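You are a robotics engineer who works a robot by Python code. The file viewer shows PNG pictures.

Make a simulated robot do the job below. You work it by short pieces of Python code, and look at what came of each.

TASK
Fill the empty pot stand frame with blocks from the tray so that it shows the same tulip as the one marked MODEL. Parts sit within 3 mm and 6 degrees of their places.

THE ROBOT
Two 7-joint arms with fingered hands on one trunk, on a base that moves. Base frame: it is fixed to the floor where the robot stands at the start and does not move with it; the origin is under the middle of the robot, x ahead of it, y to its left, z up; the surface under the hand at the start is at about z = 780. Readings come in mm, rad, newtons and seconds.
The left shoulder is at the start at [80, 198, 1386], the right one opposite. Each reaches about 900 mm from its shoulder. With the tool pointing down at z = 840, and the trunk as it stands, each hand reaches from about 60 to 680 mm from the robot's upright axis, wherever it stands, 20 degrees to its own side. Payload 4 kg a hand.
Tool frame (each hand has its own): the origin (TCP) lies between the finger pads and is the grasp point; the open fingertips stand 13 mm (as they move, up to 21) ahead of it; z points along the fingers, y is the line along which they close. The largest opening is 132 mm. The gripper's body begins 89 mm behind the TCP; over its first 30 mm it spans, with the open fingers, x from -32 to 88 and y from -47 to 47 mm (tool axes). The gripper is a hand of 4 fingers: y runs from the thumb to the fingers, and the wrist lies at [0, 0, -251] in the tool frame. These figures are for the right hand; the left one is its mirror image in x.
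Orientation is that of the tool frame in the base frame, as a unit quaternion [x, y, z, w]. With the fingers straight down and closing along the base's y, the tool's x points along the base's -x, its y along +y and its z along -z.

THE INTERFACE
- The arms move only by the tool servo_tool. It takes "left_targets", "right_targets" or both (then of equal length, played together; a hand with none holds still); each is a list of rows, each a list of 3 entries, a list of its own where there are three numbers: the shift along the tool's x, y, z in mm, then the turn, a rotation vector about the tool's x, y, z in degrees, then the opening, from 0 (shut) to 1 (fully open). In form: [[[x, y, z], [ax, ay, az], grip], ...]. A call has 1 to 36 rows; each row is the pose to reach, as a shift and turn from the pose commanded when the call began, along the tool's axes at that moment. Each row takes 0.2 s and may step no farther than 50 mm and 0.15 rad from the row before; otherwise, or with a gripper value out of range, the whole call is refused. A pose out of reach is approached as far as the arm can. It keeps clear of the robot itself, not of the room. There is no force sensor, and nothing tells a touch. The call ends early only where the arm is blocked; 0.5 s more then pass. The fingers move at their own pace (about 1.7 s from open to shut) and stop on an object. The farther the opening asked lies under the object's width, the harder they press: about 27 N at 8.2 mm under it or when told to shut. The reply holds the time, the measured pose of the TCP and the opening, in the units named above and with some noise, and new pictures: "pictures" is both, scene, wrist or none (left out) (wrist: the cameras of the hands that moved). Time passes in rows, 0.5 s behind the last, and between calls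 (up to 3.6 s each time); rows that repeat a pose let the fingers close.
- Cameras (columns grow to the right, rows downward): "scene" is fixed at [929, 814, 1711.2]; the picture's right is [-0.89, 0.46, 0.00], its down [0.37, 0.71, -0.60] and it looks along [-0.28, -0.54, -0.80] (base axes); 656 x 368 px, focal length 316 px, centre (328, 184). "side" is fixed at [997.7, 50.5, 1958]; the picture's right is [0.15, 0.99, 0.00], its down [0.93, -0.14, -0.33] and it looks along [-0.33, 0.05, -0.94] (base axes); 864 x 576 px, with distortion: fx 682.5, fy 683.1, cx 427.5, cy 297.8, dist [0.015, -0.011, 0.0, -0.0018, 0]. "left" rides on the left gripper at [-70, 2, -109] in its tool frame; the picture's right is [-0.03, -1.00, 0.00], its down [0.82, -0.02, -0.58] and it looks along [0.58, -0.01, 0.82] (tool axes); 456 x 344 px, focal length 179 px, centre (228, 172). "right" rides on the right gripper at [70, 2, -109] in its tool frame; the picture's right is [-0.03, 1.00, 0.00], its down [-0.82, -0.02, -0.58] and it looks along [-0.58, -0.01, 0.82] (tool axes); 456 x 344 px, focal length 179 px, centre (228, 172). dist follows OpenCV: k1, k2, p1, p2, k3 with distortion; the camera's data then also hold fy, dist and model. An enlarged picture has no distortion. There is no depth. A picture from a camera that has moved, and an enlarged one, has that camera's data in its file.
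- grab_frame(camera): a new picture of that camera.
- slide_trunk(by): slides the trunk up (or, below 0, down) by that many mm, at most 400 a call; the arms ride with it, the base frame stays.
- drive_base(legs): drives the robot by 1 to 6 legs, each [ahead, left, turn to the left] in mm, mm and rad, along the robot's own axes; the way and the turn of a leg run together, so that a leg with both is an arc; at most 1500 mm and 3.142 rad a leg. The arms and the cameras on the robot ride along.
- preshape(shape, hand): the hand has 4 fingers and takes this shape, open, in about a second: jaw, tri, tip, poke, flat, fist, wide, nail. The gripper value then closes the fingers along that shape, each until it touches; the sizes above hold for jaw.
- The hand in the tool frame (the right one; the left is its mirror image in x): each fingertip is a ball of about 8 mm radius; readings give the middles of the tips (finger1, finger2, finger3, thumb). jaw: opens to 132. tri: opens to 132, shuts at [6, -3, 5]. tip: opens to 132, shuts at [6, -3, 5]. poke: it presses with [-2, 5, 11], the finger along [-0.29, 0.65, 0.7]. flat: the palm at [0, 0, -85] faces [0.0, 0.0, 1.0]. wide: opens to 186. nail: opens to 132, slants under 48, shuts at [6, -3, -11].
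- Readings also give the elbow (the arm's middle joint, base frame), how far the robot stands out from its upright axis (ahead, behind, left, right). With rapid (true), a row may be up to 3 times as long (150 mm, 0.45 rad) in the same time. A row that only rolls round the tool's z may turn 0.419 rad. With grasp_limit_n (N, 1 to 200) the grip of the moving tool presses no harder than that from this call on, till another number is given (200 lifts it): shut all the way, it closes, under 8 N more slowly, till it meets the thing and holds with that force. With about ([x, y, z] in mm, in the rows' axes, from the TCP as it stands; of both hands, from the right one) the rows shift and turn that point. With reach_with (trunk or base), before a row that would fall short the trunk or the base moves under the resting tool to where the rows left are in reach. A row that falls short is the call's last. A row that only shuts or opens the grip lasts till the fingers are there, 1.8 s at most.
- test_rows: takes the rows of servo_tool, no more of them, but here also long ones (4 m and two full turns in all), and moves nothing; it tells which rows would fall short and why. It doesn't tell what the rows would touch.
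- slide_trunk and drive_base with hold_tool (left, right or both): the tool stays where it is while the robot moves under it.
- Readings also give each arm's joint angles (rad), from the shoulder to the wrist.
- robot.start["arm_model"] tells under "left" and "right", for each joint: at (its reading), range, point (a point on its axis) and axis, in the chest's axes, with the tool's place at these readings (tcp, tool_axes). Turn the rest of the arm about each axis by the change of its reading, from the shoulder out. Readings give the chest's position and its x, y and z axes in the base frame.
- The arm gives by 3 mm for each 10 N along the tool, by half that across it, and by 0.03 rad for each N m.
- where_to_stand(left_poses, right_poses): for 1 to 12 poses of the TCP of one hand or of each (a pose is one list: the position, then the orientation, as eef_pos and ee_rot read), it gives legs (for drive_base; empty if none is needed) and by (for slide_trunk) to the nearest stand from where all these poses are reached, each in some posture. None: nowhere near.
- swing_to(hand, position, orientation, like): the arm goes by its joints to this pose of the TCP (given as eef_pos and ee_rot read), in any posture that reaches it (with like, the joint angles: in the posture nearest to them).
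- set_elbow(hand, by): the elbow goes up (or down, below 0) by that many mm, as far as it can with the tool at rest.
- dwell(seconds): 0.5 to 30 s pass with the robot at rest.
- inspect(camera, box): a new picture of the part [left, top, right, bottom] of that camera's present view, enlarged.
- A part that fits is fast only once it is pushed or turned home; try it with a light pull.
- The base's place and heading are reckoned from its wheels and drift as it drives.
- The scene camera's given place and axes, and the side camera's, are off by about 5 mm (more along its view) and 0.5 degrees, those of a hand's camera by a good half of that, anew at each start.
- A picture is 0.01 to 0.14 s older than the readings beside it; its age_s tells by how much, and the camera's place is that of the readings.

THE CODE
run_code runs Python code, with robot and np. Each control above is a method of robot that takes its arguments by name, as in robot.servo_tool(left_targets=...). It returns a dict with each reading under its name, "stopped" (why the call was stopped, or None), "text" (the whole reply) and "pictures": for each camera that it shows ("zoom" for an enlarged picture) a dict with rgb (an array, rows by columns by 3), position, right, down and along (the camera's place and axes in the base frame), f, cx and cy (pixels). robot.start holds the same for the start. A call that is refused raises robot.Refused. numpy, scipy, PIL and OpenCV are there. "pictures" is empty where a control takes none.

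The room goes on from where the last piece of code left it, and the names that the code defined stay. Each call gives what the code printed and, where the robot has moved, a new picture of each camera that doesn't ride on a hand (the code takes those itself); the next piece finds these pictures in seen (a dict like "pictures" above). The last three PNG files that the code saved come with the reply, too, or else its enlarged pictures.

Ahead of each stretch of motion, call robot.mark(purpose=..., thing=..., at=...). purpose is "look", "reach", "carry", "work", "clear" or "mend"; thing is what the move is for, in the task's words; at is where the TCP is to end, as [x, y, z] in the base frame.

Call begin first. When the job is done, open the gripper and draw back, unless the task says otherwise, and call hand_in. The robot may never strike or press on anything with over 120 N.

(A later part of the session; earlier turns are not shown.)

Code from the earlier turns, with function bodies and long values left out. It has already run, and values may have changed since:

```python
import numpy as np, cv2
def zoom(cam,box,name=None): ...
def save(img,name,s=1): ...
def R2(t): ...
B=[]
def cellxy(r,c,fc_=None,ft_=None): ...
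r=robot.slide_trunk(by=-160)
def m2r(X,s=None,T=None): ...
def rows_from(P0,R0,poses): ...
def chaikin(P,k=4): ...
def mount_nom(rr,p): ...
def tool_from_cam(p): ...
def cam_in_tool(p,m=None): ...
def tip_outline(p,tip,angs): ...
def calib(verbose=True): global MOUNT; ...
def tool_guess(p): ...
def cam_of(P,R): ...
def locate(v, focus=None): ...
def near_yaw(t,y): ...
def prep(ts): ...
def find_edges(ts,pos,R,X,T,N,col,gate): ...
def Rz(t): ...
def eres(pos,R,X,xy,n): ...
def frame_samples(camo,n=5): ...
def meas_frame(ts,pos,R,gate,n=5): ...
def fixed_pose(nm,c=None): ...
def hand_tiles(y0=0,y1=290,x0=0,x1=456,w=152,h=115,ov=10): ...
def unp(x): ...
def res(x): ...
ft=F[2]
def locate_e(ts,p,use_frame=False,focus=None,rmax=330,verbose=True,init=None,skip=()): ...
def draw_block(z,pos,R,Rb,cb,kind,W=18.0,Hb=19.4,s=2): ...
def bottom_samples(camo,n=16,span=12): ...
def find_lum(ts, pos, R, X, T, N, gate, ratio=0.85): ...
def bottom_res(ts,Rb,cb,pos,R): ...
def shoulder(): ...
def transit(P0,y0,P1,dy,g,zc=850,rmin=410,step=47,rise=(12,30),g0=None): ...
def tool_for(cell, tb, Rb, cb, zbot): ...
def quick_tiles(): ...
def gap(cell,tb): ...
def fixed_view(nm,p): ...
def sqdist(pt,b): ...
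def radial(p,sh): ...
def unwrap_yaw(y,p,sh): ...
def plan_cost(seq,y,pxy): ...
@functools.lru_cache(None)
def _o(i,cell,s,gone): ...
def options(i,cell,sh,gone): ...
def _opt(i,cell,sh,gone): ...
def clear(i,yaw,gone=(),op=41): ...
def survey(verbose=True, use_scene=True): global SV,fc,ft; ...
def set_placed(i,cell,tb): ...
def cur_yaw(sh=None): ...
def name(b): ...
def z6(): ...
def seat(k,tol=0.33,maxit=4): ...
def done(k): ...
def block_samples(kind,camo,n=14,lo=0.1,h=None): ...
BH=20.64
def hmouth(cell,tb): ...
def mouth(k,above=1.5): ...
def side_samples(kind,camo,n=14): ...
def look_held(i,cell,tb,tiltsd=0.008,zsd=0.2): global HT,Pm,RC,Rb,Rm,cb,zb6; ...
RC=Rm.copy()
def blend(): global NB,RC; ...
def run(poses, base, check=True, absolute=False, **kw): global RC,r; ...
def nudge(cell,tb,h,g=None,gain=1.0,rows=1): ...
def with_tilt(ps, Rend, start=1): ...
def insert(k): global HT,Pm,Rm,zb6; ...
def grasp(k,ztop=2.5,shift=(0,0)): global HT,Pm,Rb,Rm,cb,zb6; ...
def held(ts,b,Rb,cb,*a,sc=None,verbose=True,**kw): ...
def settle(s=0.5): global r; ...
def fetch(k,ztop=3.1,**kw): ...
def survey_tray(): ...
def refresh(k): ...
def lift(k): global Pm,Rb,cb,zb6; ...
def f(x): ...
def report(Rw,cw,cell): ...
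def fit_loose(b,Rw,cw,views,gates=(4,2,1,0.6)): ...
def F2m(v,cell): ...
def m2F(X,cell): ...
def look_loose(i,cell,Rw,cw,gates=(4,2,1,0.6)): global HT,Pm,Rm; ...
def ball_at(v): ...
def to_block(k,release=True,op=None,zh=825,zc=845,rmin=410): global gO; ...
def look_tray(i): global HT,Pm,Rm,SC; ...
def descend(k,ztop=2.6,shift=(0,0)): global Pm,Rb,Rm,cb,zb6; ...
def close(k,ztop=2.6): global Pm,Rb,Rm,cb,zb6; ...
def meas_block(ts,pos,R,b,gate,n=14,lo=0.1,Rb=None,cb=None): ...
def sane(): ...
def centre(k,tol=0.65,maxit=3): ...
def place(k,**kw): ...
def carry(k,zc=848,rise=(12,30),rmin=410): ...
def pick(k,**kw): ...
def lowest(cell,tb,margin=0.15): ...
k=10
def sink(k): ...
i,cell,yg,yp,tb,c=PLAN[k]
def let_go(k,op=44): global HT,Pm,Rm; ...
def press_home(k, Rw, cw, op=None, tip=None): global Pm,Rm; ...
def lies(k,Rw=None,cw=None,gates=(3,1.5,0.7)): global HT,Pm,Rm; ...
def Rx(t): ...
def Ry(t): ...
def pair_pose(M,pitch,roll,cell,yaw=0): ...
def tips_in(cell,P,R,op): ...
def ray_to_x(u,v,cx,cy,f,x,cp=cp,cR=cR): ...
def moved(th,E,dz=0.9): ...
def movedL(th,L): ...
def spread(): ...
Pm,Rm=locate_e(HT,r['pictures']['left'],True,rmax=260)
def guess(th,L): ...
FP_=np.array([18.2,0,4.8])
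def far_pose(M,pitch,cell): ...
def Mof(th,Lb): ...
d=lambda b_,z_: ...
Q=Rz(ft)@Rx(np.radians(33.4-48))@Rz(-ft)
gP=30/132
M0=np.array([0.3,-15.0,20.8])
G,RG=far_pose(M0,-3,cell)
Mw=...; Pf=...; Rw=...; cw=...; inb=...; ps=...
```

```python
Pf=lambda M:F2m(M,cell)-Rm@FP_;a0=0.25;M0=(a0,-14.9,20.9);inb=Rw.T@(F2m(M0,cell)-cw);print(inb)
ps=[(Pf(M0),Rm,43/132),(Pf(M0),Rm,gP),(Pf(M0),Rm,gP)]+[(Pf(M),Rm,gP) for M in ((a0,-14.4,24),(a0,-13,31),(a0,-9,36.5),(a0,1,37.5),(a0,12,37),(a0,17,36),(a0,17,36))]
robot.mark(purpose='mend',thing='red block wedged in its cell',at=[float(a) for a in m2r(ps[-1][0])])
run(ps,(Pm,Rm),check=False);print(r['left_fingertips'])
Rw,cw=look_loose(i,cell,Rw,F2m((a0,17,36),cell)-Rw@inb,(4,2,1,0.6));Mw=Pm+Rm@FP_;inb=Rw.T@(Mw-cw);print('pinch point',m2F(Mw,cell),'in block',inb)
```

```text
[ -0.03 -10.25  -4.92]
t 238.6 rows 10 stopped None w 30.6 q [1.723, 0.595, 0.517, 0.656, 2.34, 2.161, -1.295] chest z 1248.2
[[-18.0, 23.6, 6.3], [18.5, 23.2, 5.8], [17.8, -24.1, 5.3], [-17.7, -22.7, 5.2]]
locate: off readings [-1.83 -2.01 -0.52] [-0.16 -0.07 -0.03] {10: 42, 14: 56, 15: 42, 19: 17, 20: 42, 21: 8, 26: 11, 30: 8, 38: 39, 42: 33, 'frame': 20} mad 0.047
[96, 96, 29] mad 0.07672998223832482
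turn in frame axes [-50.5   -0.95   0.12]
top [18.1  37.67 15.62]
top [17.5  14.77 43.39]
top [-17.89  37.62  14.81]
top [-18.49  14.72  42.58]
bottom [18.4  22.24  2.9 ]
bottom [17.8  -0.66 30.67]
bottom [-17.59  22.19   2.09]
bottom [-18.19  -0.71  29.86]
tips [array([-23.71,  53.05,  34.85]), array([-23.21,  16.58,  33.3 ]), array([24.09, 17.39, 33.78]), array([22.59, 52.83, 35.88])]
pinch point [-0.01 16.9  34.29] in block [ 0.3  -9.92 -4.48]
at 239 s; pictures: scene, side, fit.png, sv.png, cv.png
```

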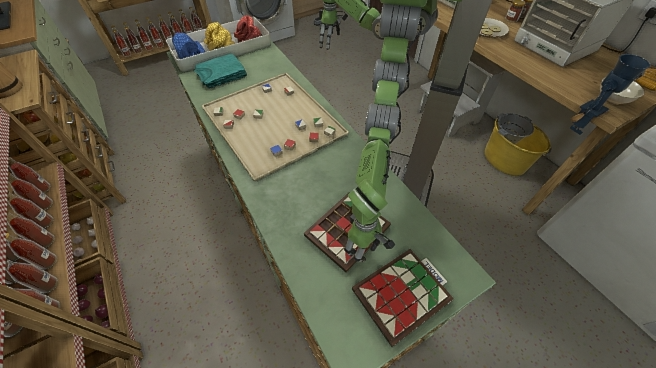

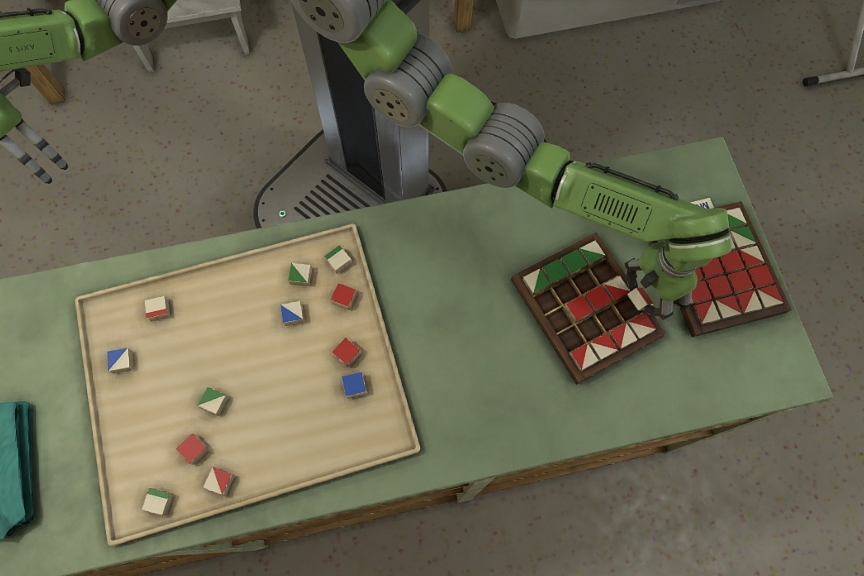

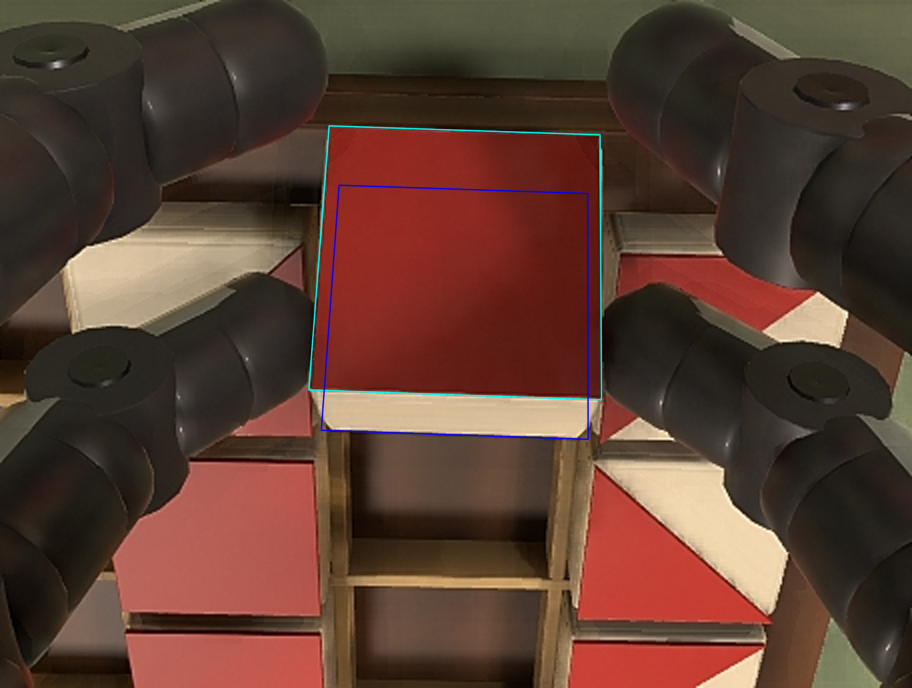

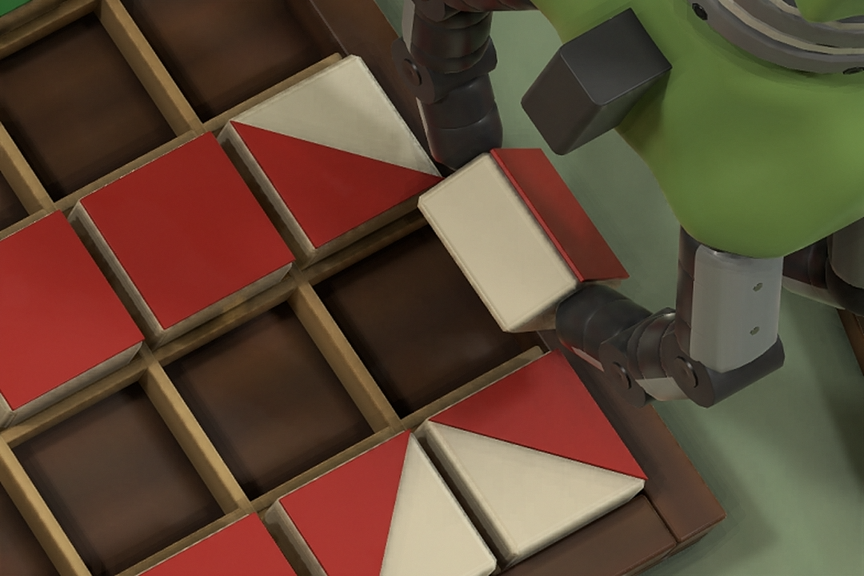

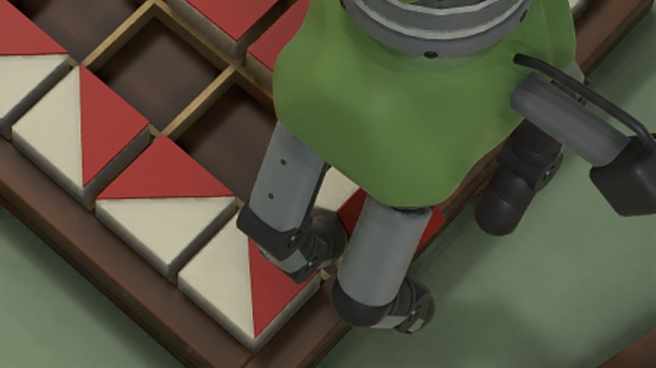

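```python
xo,yo=18-inb[1],BH+inb[2]
Ms=[Mof(th,Lb) for th,Lb in ((50.5,24.2),(45,24.4),(35,24.4),(25,24.3),(15,24),(8,23.4),(5,23),(5,23))];print(np.round(Ms,1).tolist())
ps=[(F2m(M+[0.1,0,-0.2],cell)-Rm@FP_,Rm,gP) for M in Ms]
robot.mark(purpose='mend',thing='red block wedged in its cell',at=[float(a) for a in m2r(ps[-1][0])])
run(ps,(Pm,Rm),check=False);print(r['left_fingertips'])
Q=Rz(ft)@Rx(np.radians(45.5))@Rz(-ft)
Rw,cw=look_loose(i,cell,Q@Rw,F2m(Ms[-1],cell)-Q@Rw@inb,(4,2,1,0.6));Mw=Pm+Rm@FP_;inb=Rw.T@(Mw-cw);print('pinch point',m2F(Mw,cell),'in block',inb)
```

```text
[[0.0, 18.9, 33.0], [0.0, 16.1, 32.5], [0.0, 10.8, 30.8], [0.0, 5.8, 28.3], [0.0, 1.2, 25.0], [0.0, -2.0, 22.2], [0.0, -3.4, 21.0], [0.0, -3.4, 21.0]]
t 240.7 rows 8 stopped None w 30.0 q [1.689, 0.539, 0.529, 0.696, 2.34, 2.154, -1.267] chest z 1248.2
[[-18.0, 23.6, 6.3], [18.2, 22.0, 5.5], [19.1, -20.7, 3.5], [-17.7, -22.7, 5.2]]
locate: off readings [-0.51 -3.01 -0.64] [-0.23 -0.17  0.01] {3: 19, 8: 26, 10: 41, 14: 56, 15: 27, 20: 42, 21: 14, 38: 19, 'frame': 20} mad 0.056
[85, 56, 37] mad 0.07210514824467197
turn in frame axes [-8.7  -0.73  0.26]
top [18.23 23.72 21.91]
top [ 17.94 -11.87  27.34]
top [-17.76  23.94  21.4 ]
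top [-18.05 -11.65  26.84]
bottom [18.49 20.7   2.14]
bottom [ 18.2  -14.89   7.58]
bottom [-17.5   20.91   1.63]
bottom [-17.79 -14.67   7.07]
tips [array([-23.06,  32.96,  21.36]), array([-21.66,  -3.23,  20.06]), array([21.04, -4.48, 21.91]), array([23.24, 32.34, 22.33])]
pinch point [ 0.34 -3.4  20.71] in block [ 0.26 -8.77 -5.65]
at 241 s; pictures: scene, side, fit.png, sv.png, cv.png
```

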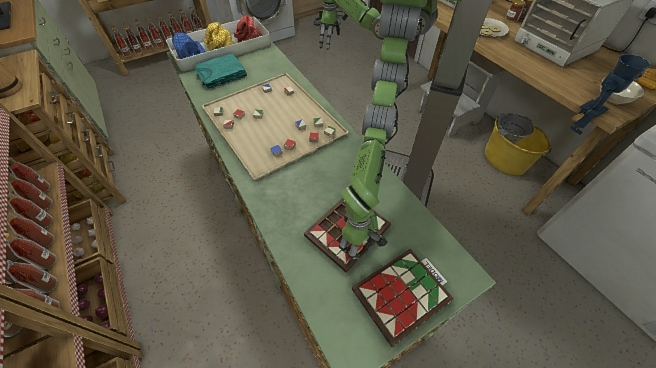

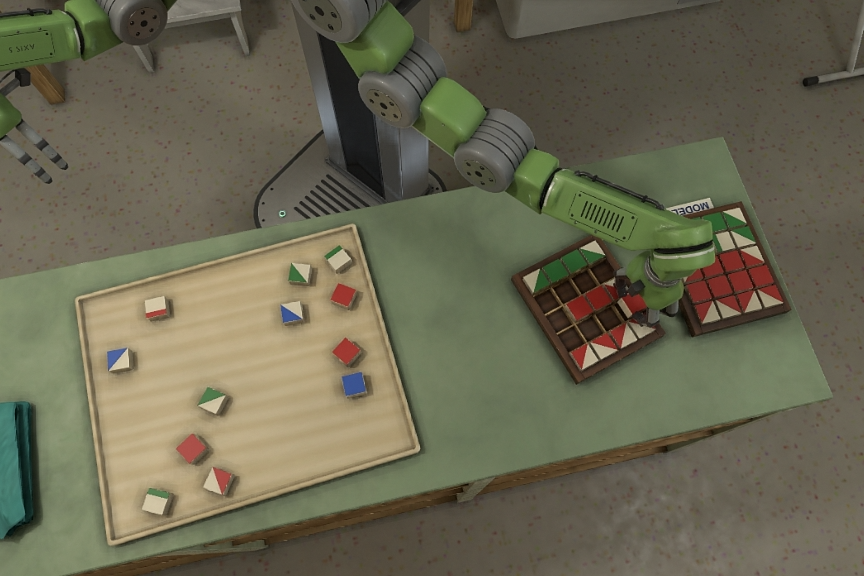

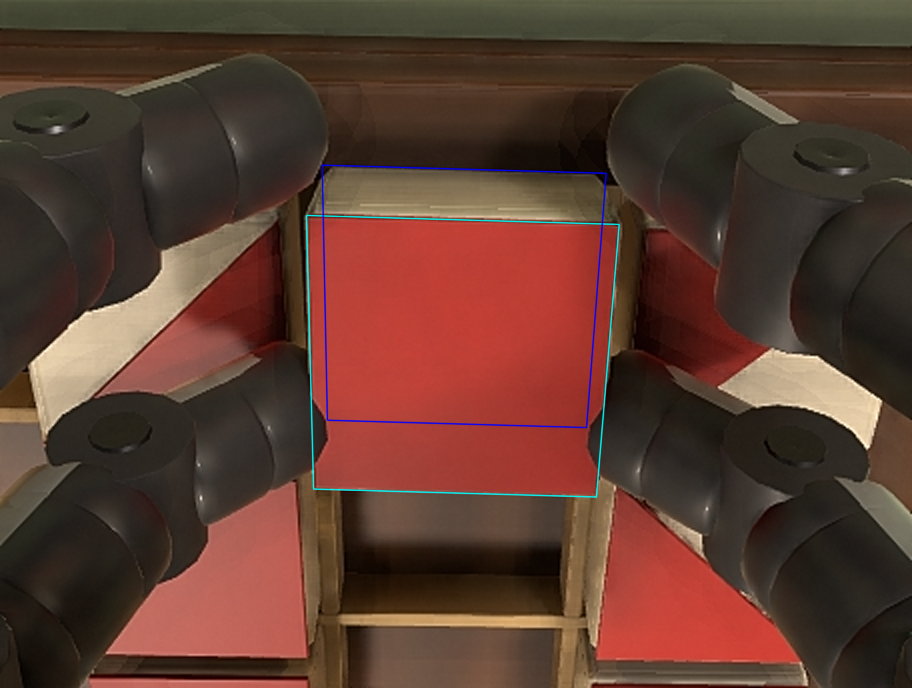

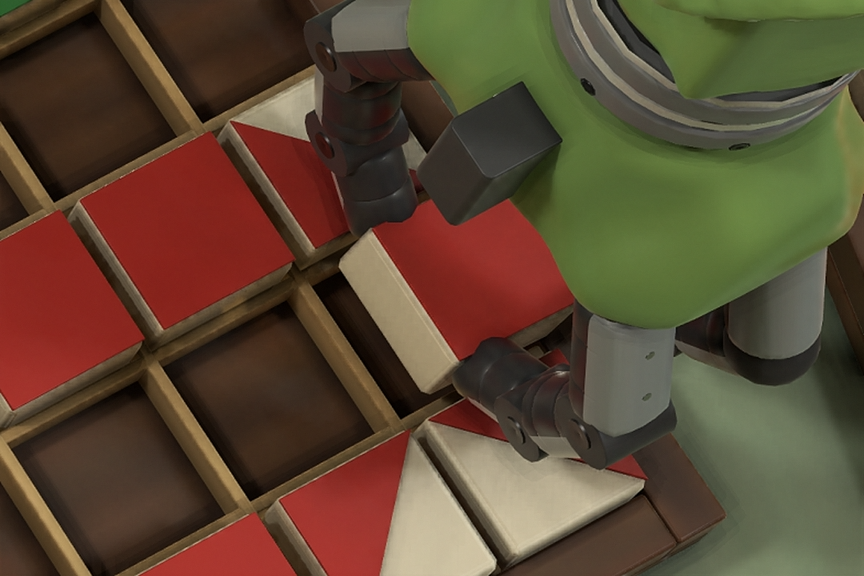

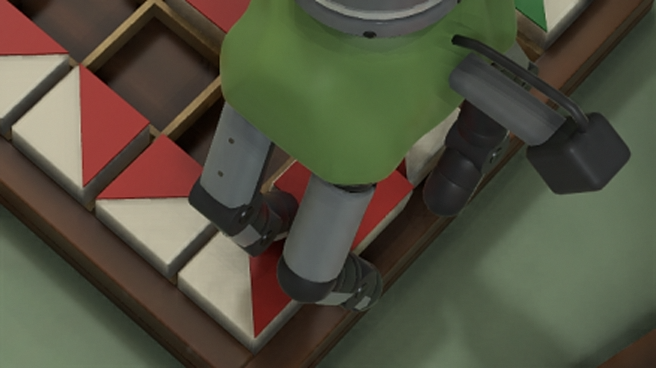

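```python
G=Pm+Rz(ft)@np.array([-0.2,0.6,0.0])
robot.mark(purpose='mend',thing='red block wedged in its cell',at=[float(a) for a in m2r(G)])
run([(G,Rm,gP),(G,Rm,44/132),(G,Rm,44/132)],(Pm,Rm),check=False)
ok,Rw1,cw1=lies(k);print(ok)
```

```text
t 241.8 rows 3 stopped None w 44.1 q [1.693, 0.541, 0.527, 0.695, 2.342, 2.154, -1.269] chest z 1248.2
locate: off readings [-0.36 -2.2  -0.5 ] [-0.27 -0.14  0.02] {3: 8, 8: 16, 10: 42, 14: 56, 15: 37, 19: 22, 20: 42, 21: 20, 38: 19, 42: 7, 'frame': 20} mad 0.055
[56] mad 0.1560350847392906
   lies at [-0.33 -1.56  4.49] lean [ -0.   -25.46]
False
at 242 s; pictures: scene, side, drop.png, cv.png
```

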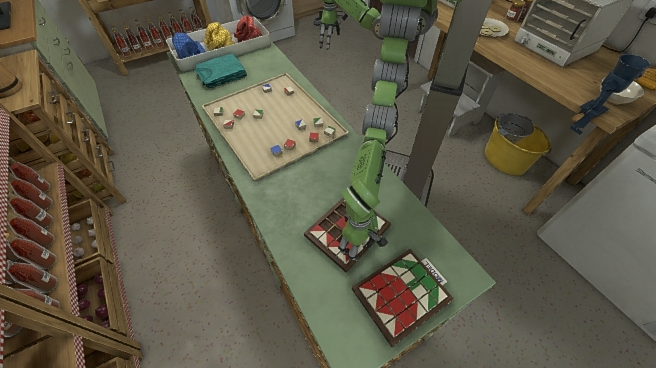

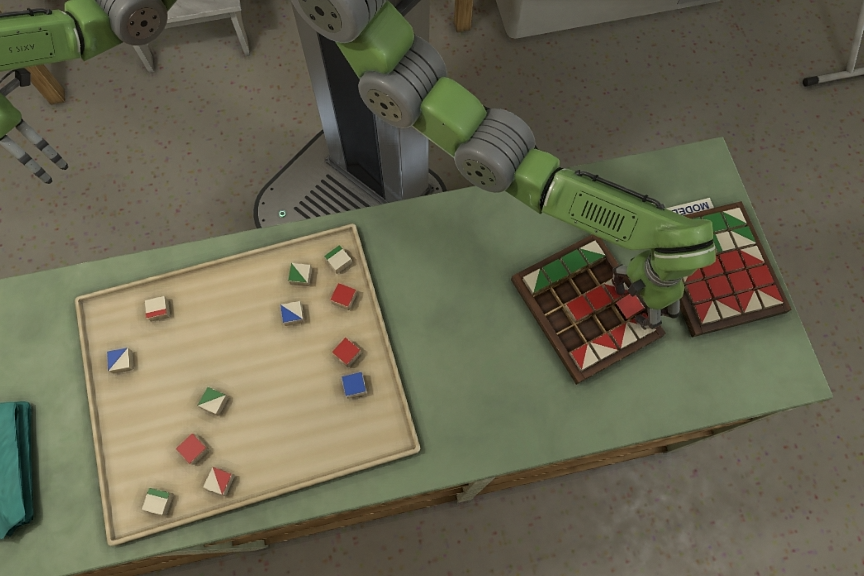

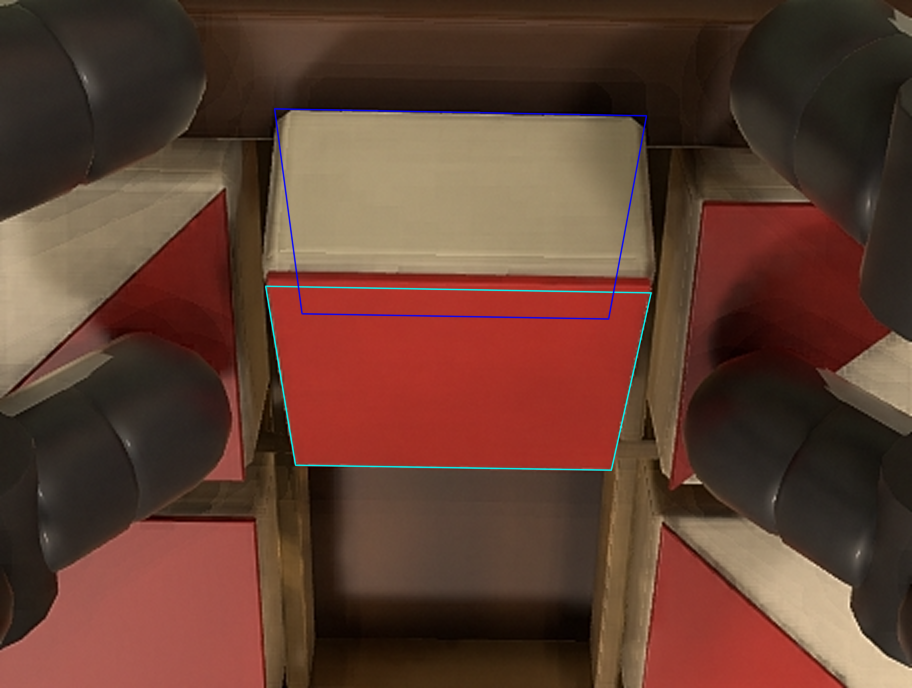

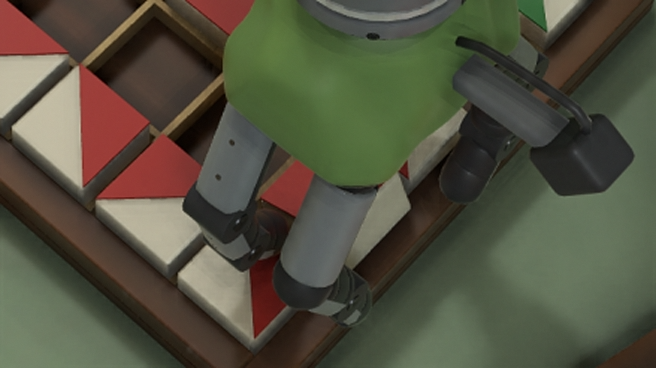

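```python
Rw,cw=look_loose(i,cell,Rw1,cw1,(3,1.5,0.7))
```

```text
locate: off readings [-0.36 -2.2  -0.49] [-0.26 -0.14  0.02] {3: 8, 8: 16, 10: 42, 14: 56, 15: 37, 19: 21, 20: 42, 21: 20, 38: 19, 42: 7, 'frame': 21} mad 0.055
[96, 87, 26] mad 0.03831395677865846
turn in frame axes [25.07 -0.59  0.56]
top [17.58 15.63 23.15]
top [ 17.58 -16.97   7.89]
top [-18.42  15.75  22.89]
top [-18.42 -16.86   7.64]
bottom [17.73 24.11  5.03]
bottom [ 17.73  -8.5  -10.22]
bottom [-18.27  24.23   4.78]
bottom [-18.27  -8.38 -10.48]
tips [array([-29.05,  34.9 ,  23.04]), array([-29.66,  -2.32,  20.69]), array([30.54, -2.55, 20.55]), array([30.55, 33.68, 22.85])]
at 242 s; pictures: fit.png, sv.png, cv.png
```

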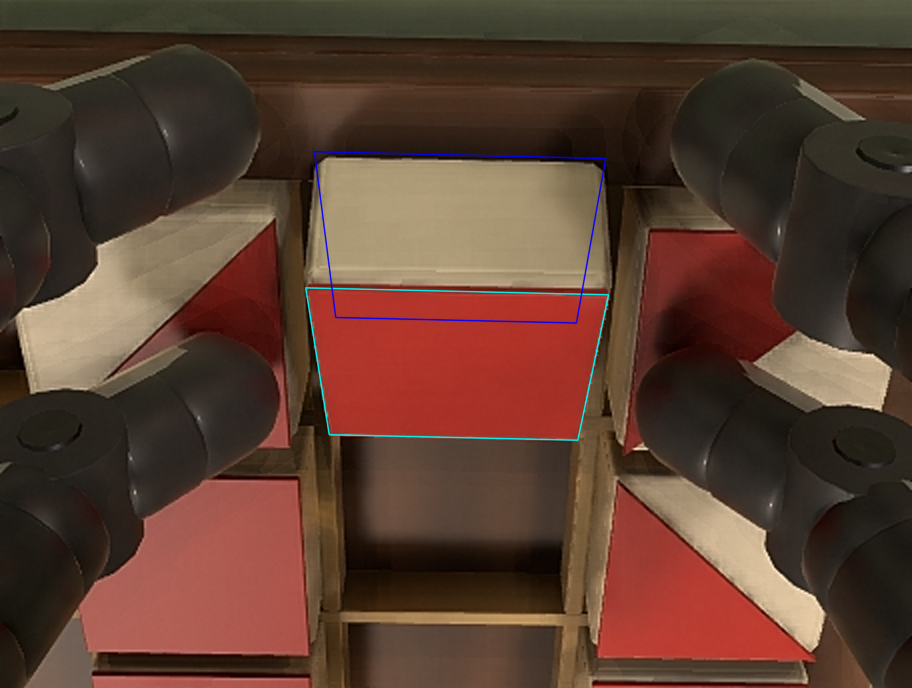

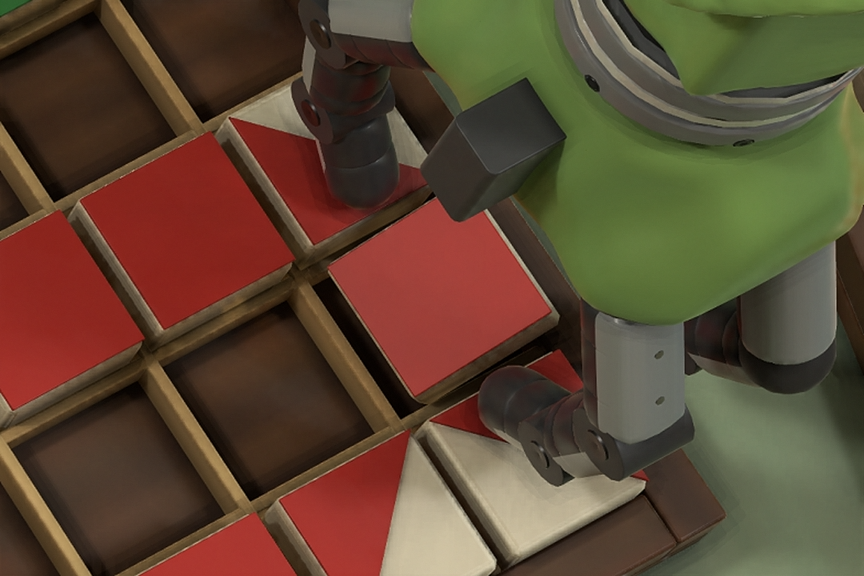

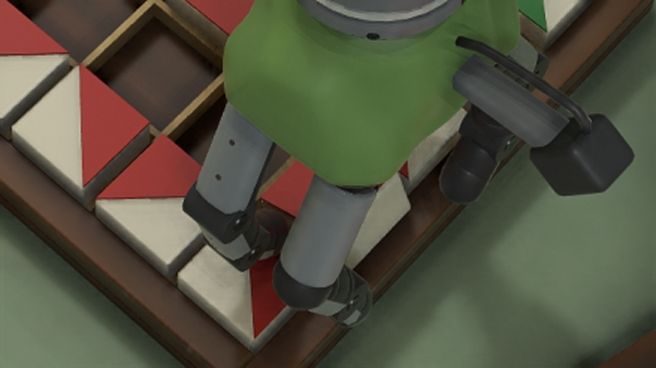

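```python
way=[((0,6,23),-4,44),((0,22,22),-6,44),((0,33,18),-7,34),((0,33.5,14.5),-7,16),((0,33,13),-7,10),((0,31.5,12.6),-7,10),((0,31.5,12.6),-7,10)]
ps=[(*far_pose(M,p_,cell),op/132) for M,p_,op in way]
rows=rows_from(Pm,RC,[(P,R@Rm.T@RC,g) for P,R,g in ps]);t=robot.test_rows(left_targets=rows)['text'].split('\n')[0];print(t)
print([m2F(np.r_[B[j]['c'],B[j]['z']],cell).round(0).tolist() for j in range(24,44) if np.linalg.norm(B[j]['c']-cellxy(*cell))<150])
robot.mark(purpose='mend',thing='red block wedged in its cell',at=[float(a) for a in m2r(far_pose((0,23.5,12.3),-7,cell)[0])])
run(ps,(Pm,Rm),check=False);Rw,cw=look_loose(i,cell,Rw,cw,(2,1,0.6));print(m2F(Pm+Rm@FP_,cell))
```

```text
every row is in reach
[[-3.0, 134.0, 11.0], [-41.0, 144.0, 11.0], [75.0, 115.0, 11.0], [36.0, 124.0, 11.0]]
t 243.7 rows 7 stopped None w 9.5 q [1.721, 0.597, 0.456, 0.674, 2.354, 2.042, -1.229] chest z 1248.2
locate: off readings [-0.31 -2.47 -0.87] [-0.07 -0.07 -0.  ] {3: 11, 8: 21, 10: 25, 15: 23, 19: 18, 21: 12, 26: 21, 30: 21, 38: 42, 42: 41, 'frame': 7} mad 0.045
[96, 96, 22] mad 0.06333487385233035
turn in frame axes [26.31 -0.16  0.55]
top [17.63 15.32 23.73]
top [ 17.57 -16.96   7.78]
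top [-18.37  15.38  23.74]
top [-18.43 -16.89   7.79]
bottom [17.64 24.18  5.8 ]
bottom [ 17.58  -8.09 -10.15]
bottom [-18.36  24.24   5.81]
bottom [-18.42  -8.03 -10.14]
tips [array([-7.  , 66.47, 18.  ]), array([-7.59, 30.86, 14.27]), array([ 6.91, 30.95, 13.89]), array([ 8.3 , 66.38, 18.31])]
[-0.19 31.22 12.3 ]
at 244 s; pictures: scene, side, fit.png, sv.png, cv.png
```

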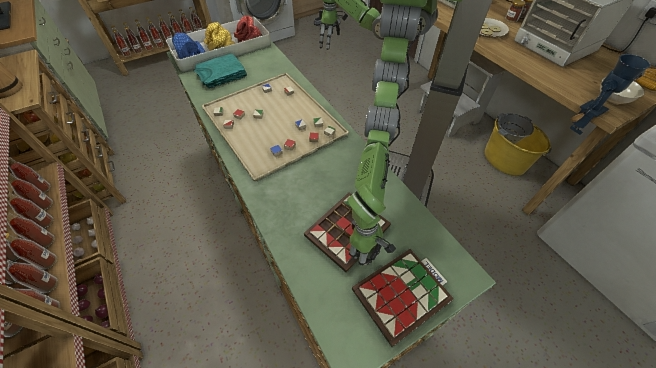

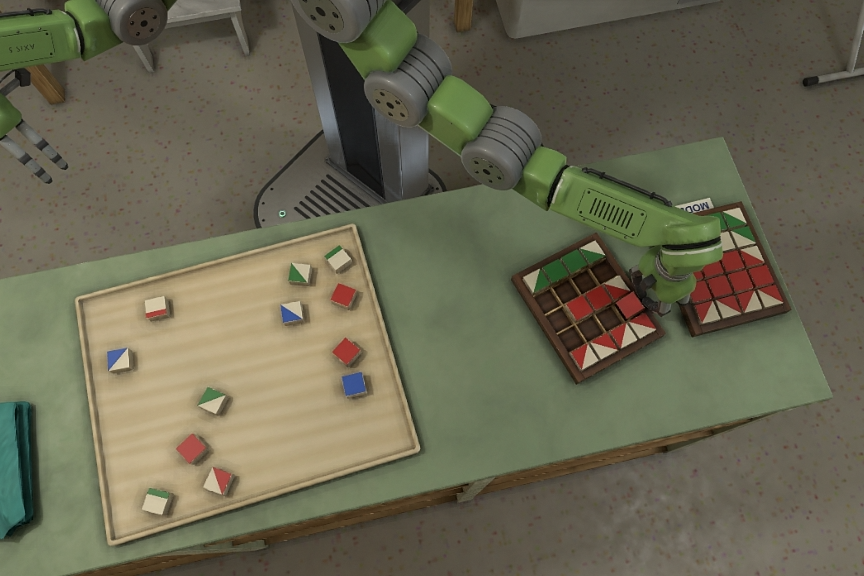

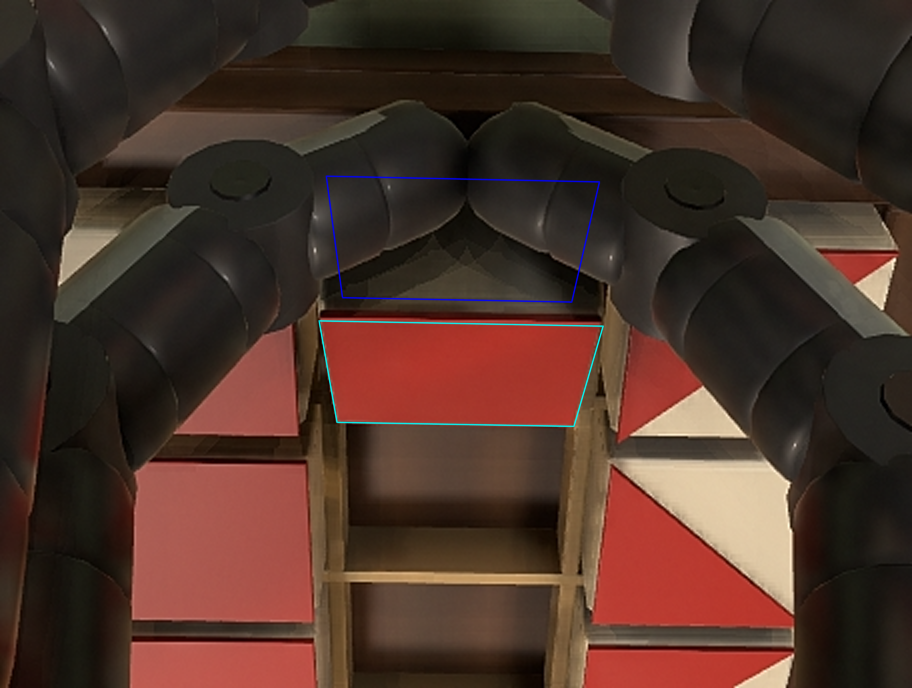

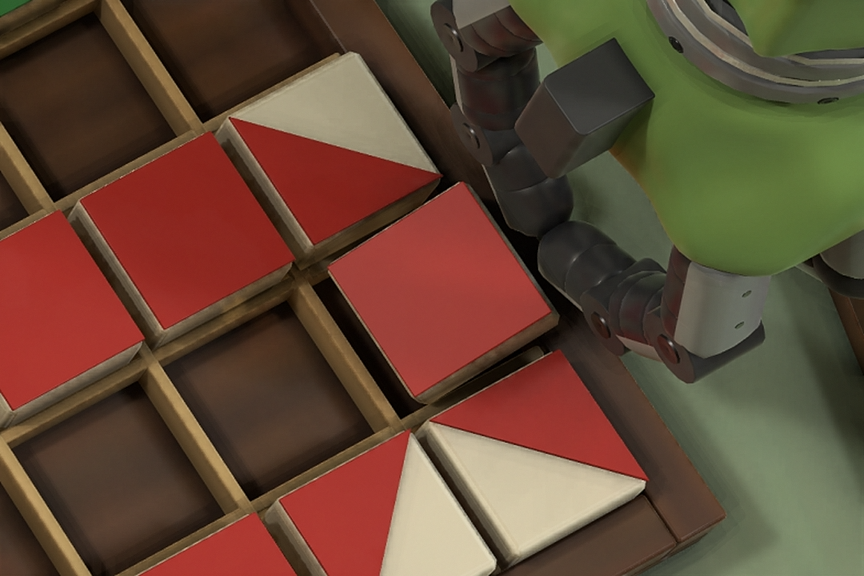

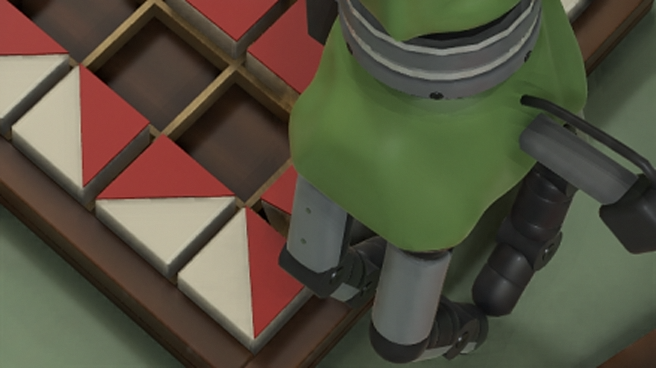

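```python
d=lambda b_,z_:Pm+Rz(ft)@np.array([0,b_,z_]);g10=10/132
ps=[(d(*v),Rm,g10) for v in ((-3,-0.2),(-6.3,-0.7),(-8.0,-1.3),(-8.0,-1.4),(-4.5,-0.5),(-3.5,6))]
robot.mark(purpose='mend',thing='red block wedged in its cell',at=[float(a) for a in m2r(ps[3][0])])
run(ps,(Pm,Rm),check=False);survey(False)
ok,Rw1,cw1=lies(k);print(ok)
```

```text
t 245.4 rows 6 stopped None w 9.6 q [1.716, 0.583, 0.48, 0.681, 2.339, 2.07, -1.241] chest z 1248.2
frame moved [ 0.04 -0.02] -0.0 n 92
  placed 1 (0, 1) off [-0.04  0.1 ] yaw -0.09 height -2.67 tilt [-0.34 -0.48] [56, 0]
  placed 3 (0, 2) off [-0.14  0.05] yaw 0.13 height -4.79 tilt [-0.18 -0.28] [56, 11]
  placed 8 (0, 3) off [ 0.4  -0.32] yaw -0.05 height -1.91 tilt [-0.54 -0.31] [42, 0]
  placed 19 (4, 3) off [ 0.71 -0.5 ] yaw 0.0 height -0.26 tilt [0.01 0.79] [42, 32]
  placed 21 (2, 3) off [-0.53  0.24] yaw -0.16 height 0.5 tilt [0.28 0.11] [42, 0]
locate: off readings [-0.02 -3.95 -1.88] [-0.12 -0.12  0.07] {3: 10, 8: 19, 10: 42, 14: 14, 15: 39, 19: 20, 21: 16, 26: 19, 30: 19, 38: 42, 42: 40, 'frame': 7} mad 0.043
[95] mad 0.12273833169030149
   lies at [-0.19 -5.79  3.04] lean [ -0.16 -19.02]
False
at 245 s; pictures: scene, side, drop.png, cv.png
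```

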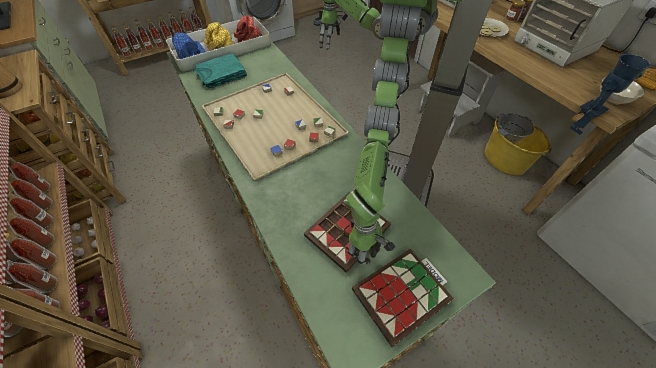

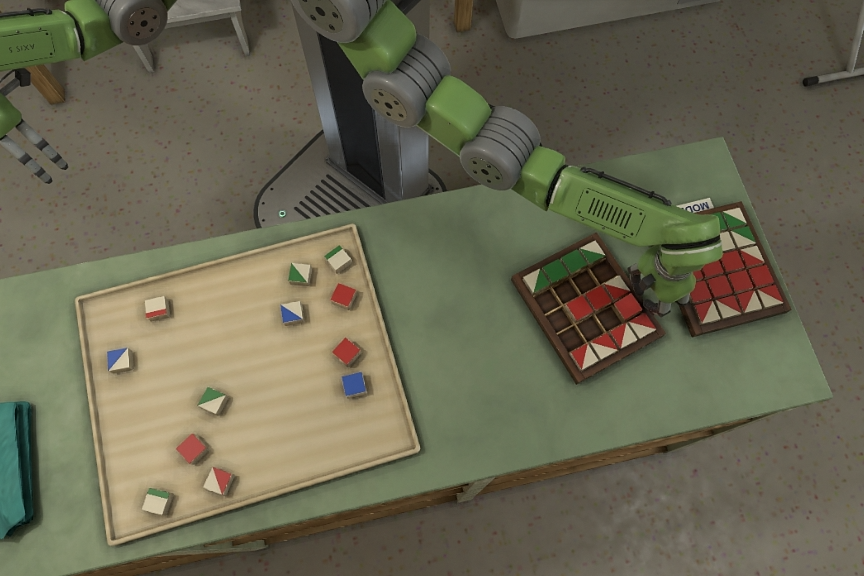

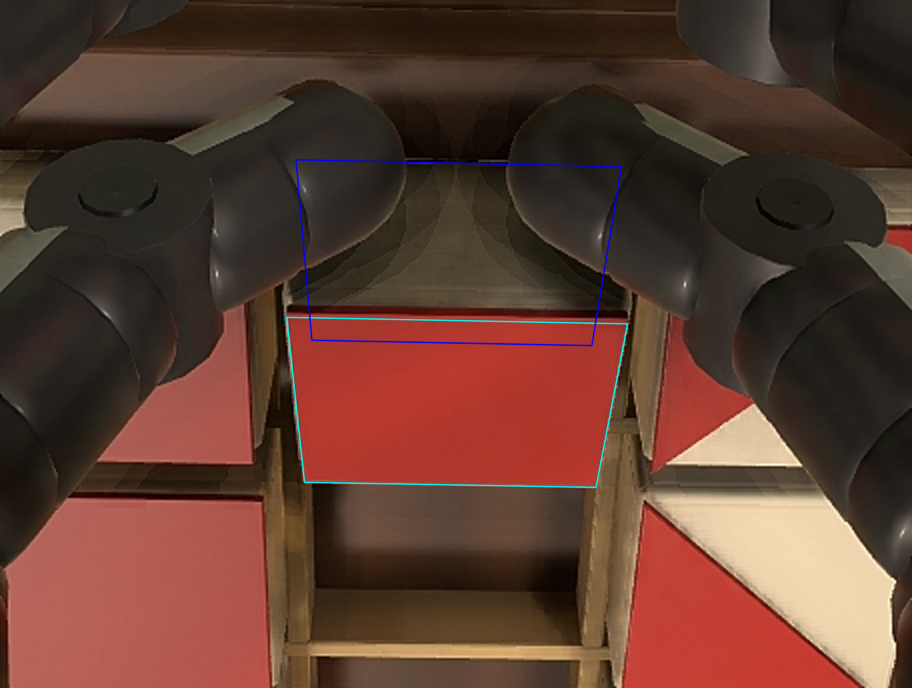

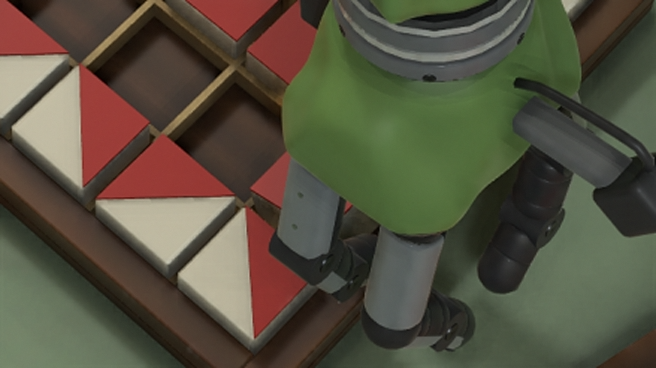

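```python
Rw,cw=look_loose(i,cell,Rw1,cw1,(3,1.5,0.7));print(m2F(Pm+Rm@FP_,cell))
z=zoom('side',[600,285,660,325]);save(z,'sv')
```

```text
locate: off readings [-0.02 -3.95 -1.88] [-0.12 -0.13  0.07] {3: 10, 8: 19, 10: 42, 14: 14, 15: 38, 19: 20, 21: 16, 26: 19, 30: 19, 38: 42, 42: 40, 'frame': 7} mad 0.044
[96, 96, 25] mad 0.08429587038713254
turn in frame axes [19.55 -0.1   0.59]
top [17.86 12.46 20.82]
top [ 17.81 -21.47   8.78]
top [-18.14  12.5   20.84]
top [-18.19 -21.43   8.79]
bottom [17.86 19.15  1.98]
bottom [ 17.81 -14.77 -10.07]
bottom [-18.14  19.19   1.99]
bottom [-18.19 -14.73 -10.06]
tips [array([-13.85,  63.59,  21.56]), array([-13.25,  28.17,  17.97]), array([13.25, 27.9 , 18.3 ]), array([12.35, 63.58, 23.13])]
[-0.35 27.77 18.25]
at 245 s; pictures: fit.png, cv.png, sv.png
```

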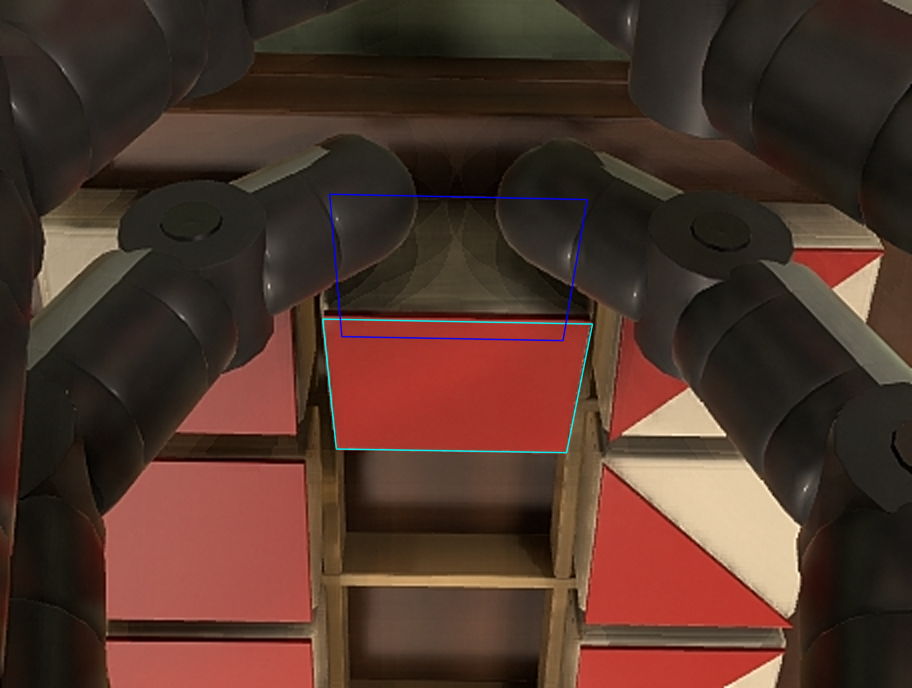

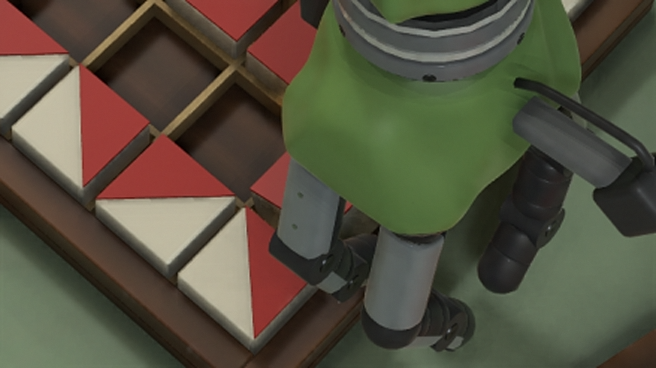

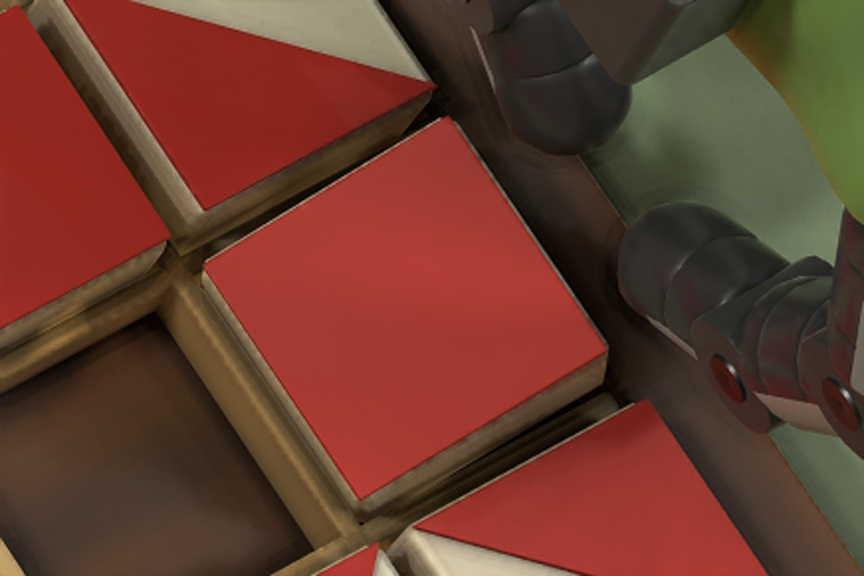

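```python
way=[(-0.2,26,29),(-0.2,17,34),(-0.2,6.5,33),(-0.2,5,30),(-0.2,5.6,27.3),(-0.2,6.8,24.8),(-0.2,7.5,23.5),(-0.2,7.5,29)]
ps=[(F2m(M,cell)-Rm@FP_,Rm,g10) for M in way]
robot.mark(purpose='mend',thing='red block wedged in its cell',at=[float(a) for a in m2r(ps[-2][0])])
run(ps,(Pm,Rm),check=False);survey(False)
ok,Rw1,cw1=lies(k);print(ok)
```

```text
t 247.3 rows 8 stopped None w 8.8 q [1.682, 0.52, 0.553, 0.719, 2.29, 2.152, -1.26] chest z 1248.2
frame moved [0.01 0.08] 0.01 n 93
  placed 1 (0, 1) off [-0.04  0.1 ] yaw -0.09 height -2.46 tilt [-0.31 -0.56] [56, 0]
  placed 15 (2, 2) off [ 0.39 -0.03] yaw -0.18 height -2.98 tilt [ 0.36 -0.47] [56, 0]
  placed 21 (2, 3) off [-0.53  0.24] yaw -0.16 height -0.93 tilt [0.49 0.19] [35, 2]
locate: off readings [ 0.95 -3.38 -0.51] [-0.24 -0.18  0.07] {3: 23, 8: 33, 10: 33, 14: 52, 15: 25, 19: 8, 20: 42, 21: 18, 38: 32, 42: 24, 'frame': 15} mad 0.05
[51] mad 0.06242179837664185
   lies at [ -1.73 -12.72 -10.94] lean [-0.84 -8.23]
False
at 247 s; pictures: scene, side, drop.png, cv.png
```

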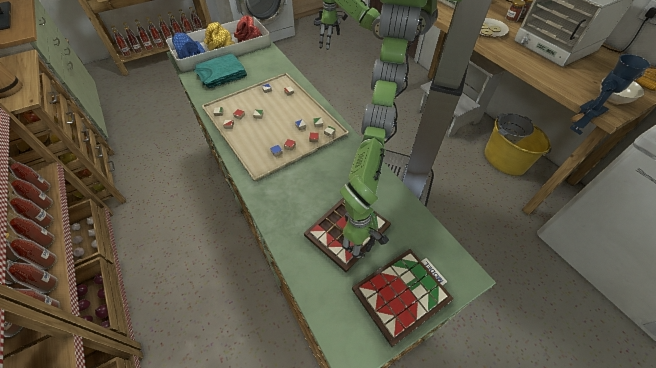

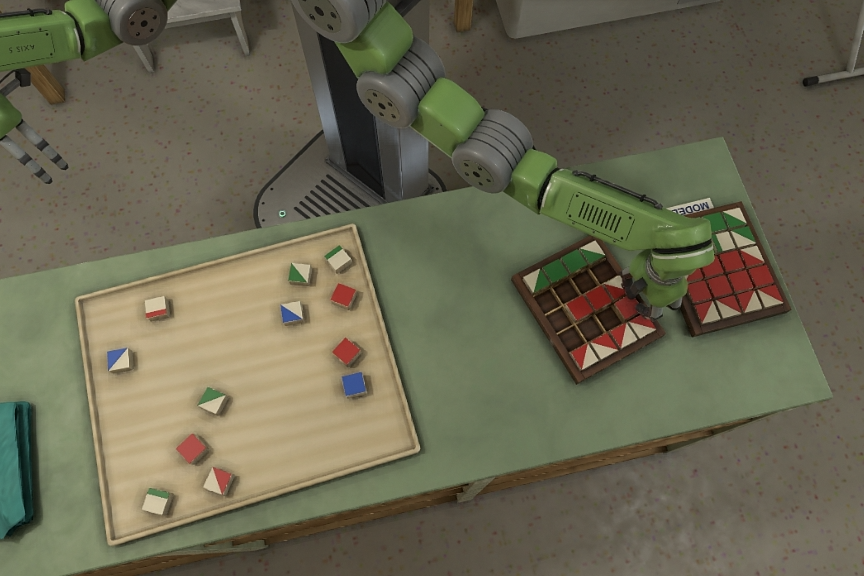

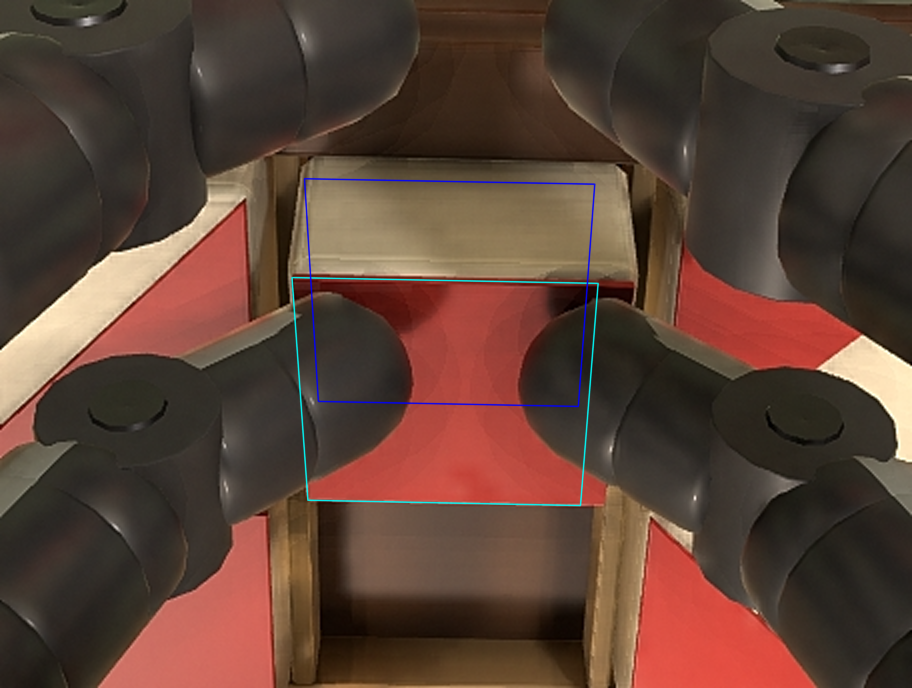

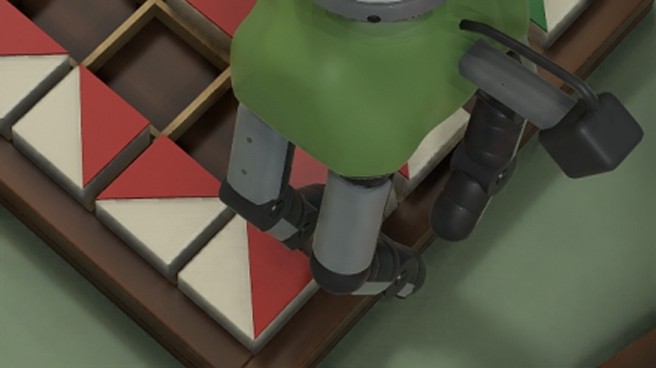

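```python
Rw,cw=look_loose(i,cell,Rw,cw,(3,1.5,0.7));print(m2F(Pm+Rm@FP_,cell),r['left_fingertips'])
```

```text
locate: off readings [ 0.95 -3.37 -0.52] [-0.24 -0.18  0.06] {3: 23, 8: 33, 10: 33, 14: 52, 15: 25, 19: 7, 20: 42, 21: 18, 38: 32, 42: 24, 'frame': 15} mad 0.051
[52, 68, 0] mad 0.0562300002302667
turn in frame axes [14.8  -0.01  0.72]
top [17.86 13.8  19.12]
top [ 17.88 -21.     9.92]
top [-18.14  13.76  19.16]
top [-18.12 -21.04   9.96]
bottom [17.83 18.91 -0.22]
bottom [ 17.86 -15.9   -9.41]
bottom [-18.17  18.87  -0.18]
bottom [-18.14 -15.94  -9.37]
tips [array([-12.91,  42.49,  31.89]), array([-12.81,   7.21,  27.1 ]), array([13.39,  7.01, 27.68]), array([13.29, 42.48, 33.41])]
[ 0.59  6.66 28.65] [[-17.8, 13.4, 5.8], [17.8, 13.4, 6.4], [18.0, -12.8, 5.8], [-17.9, -12.8, 4.3]]
at 247 s; pictures: fit.png, sv.png, cv.png
```

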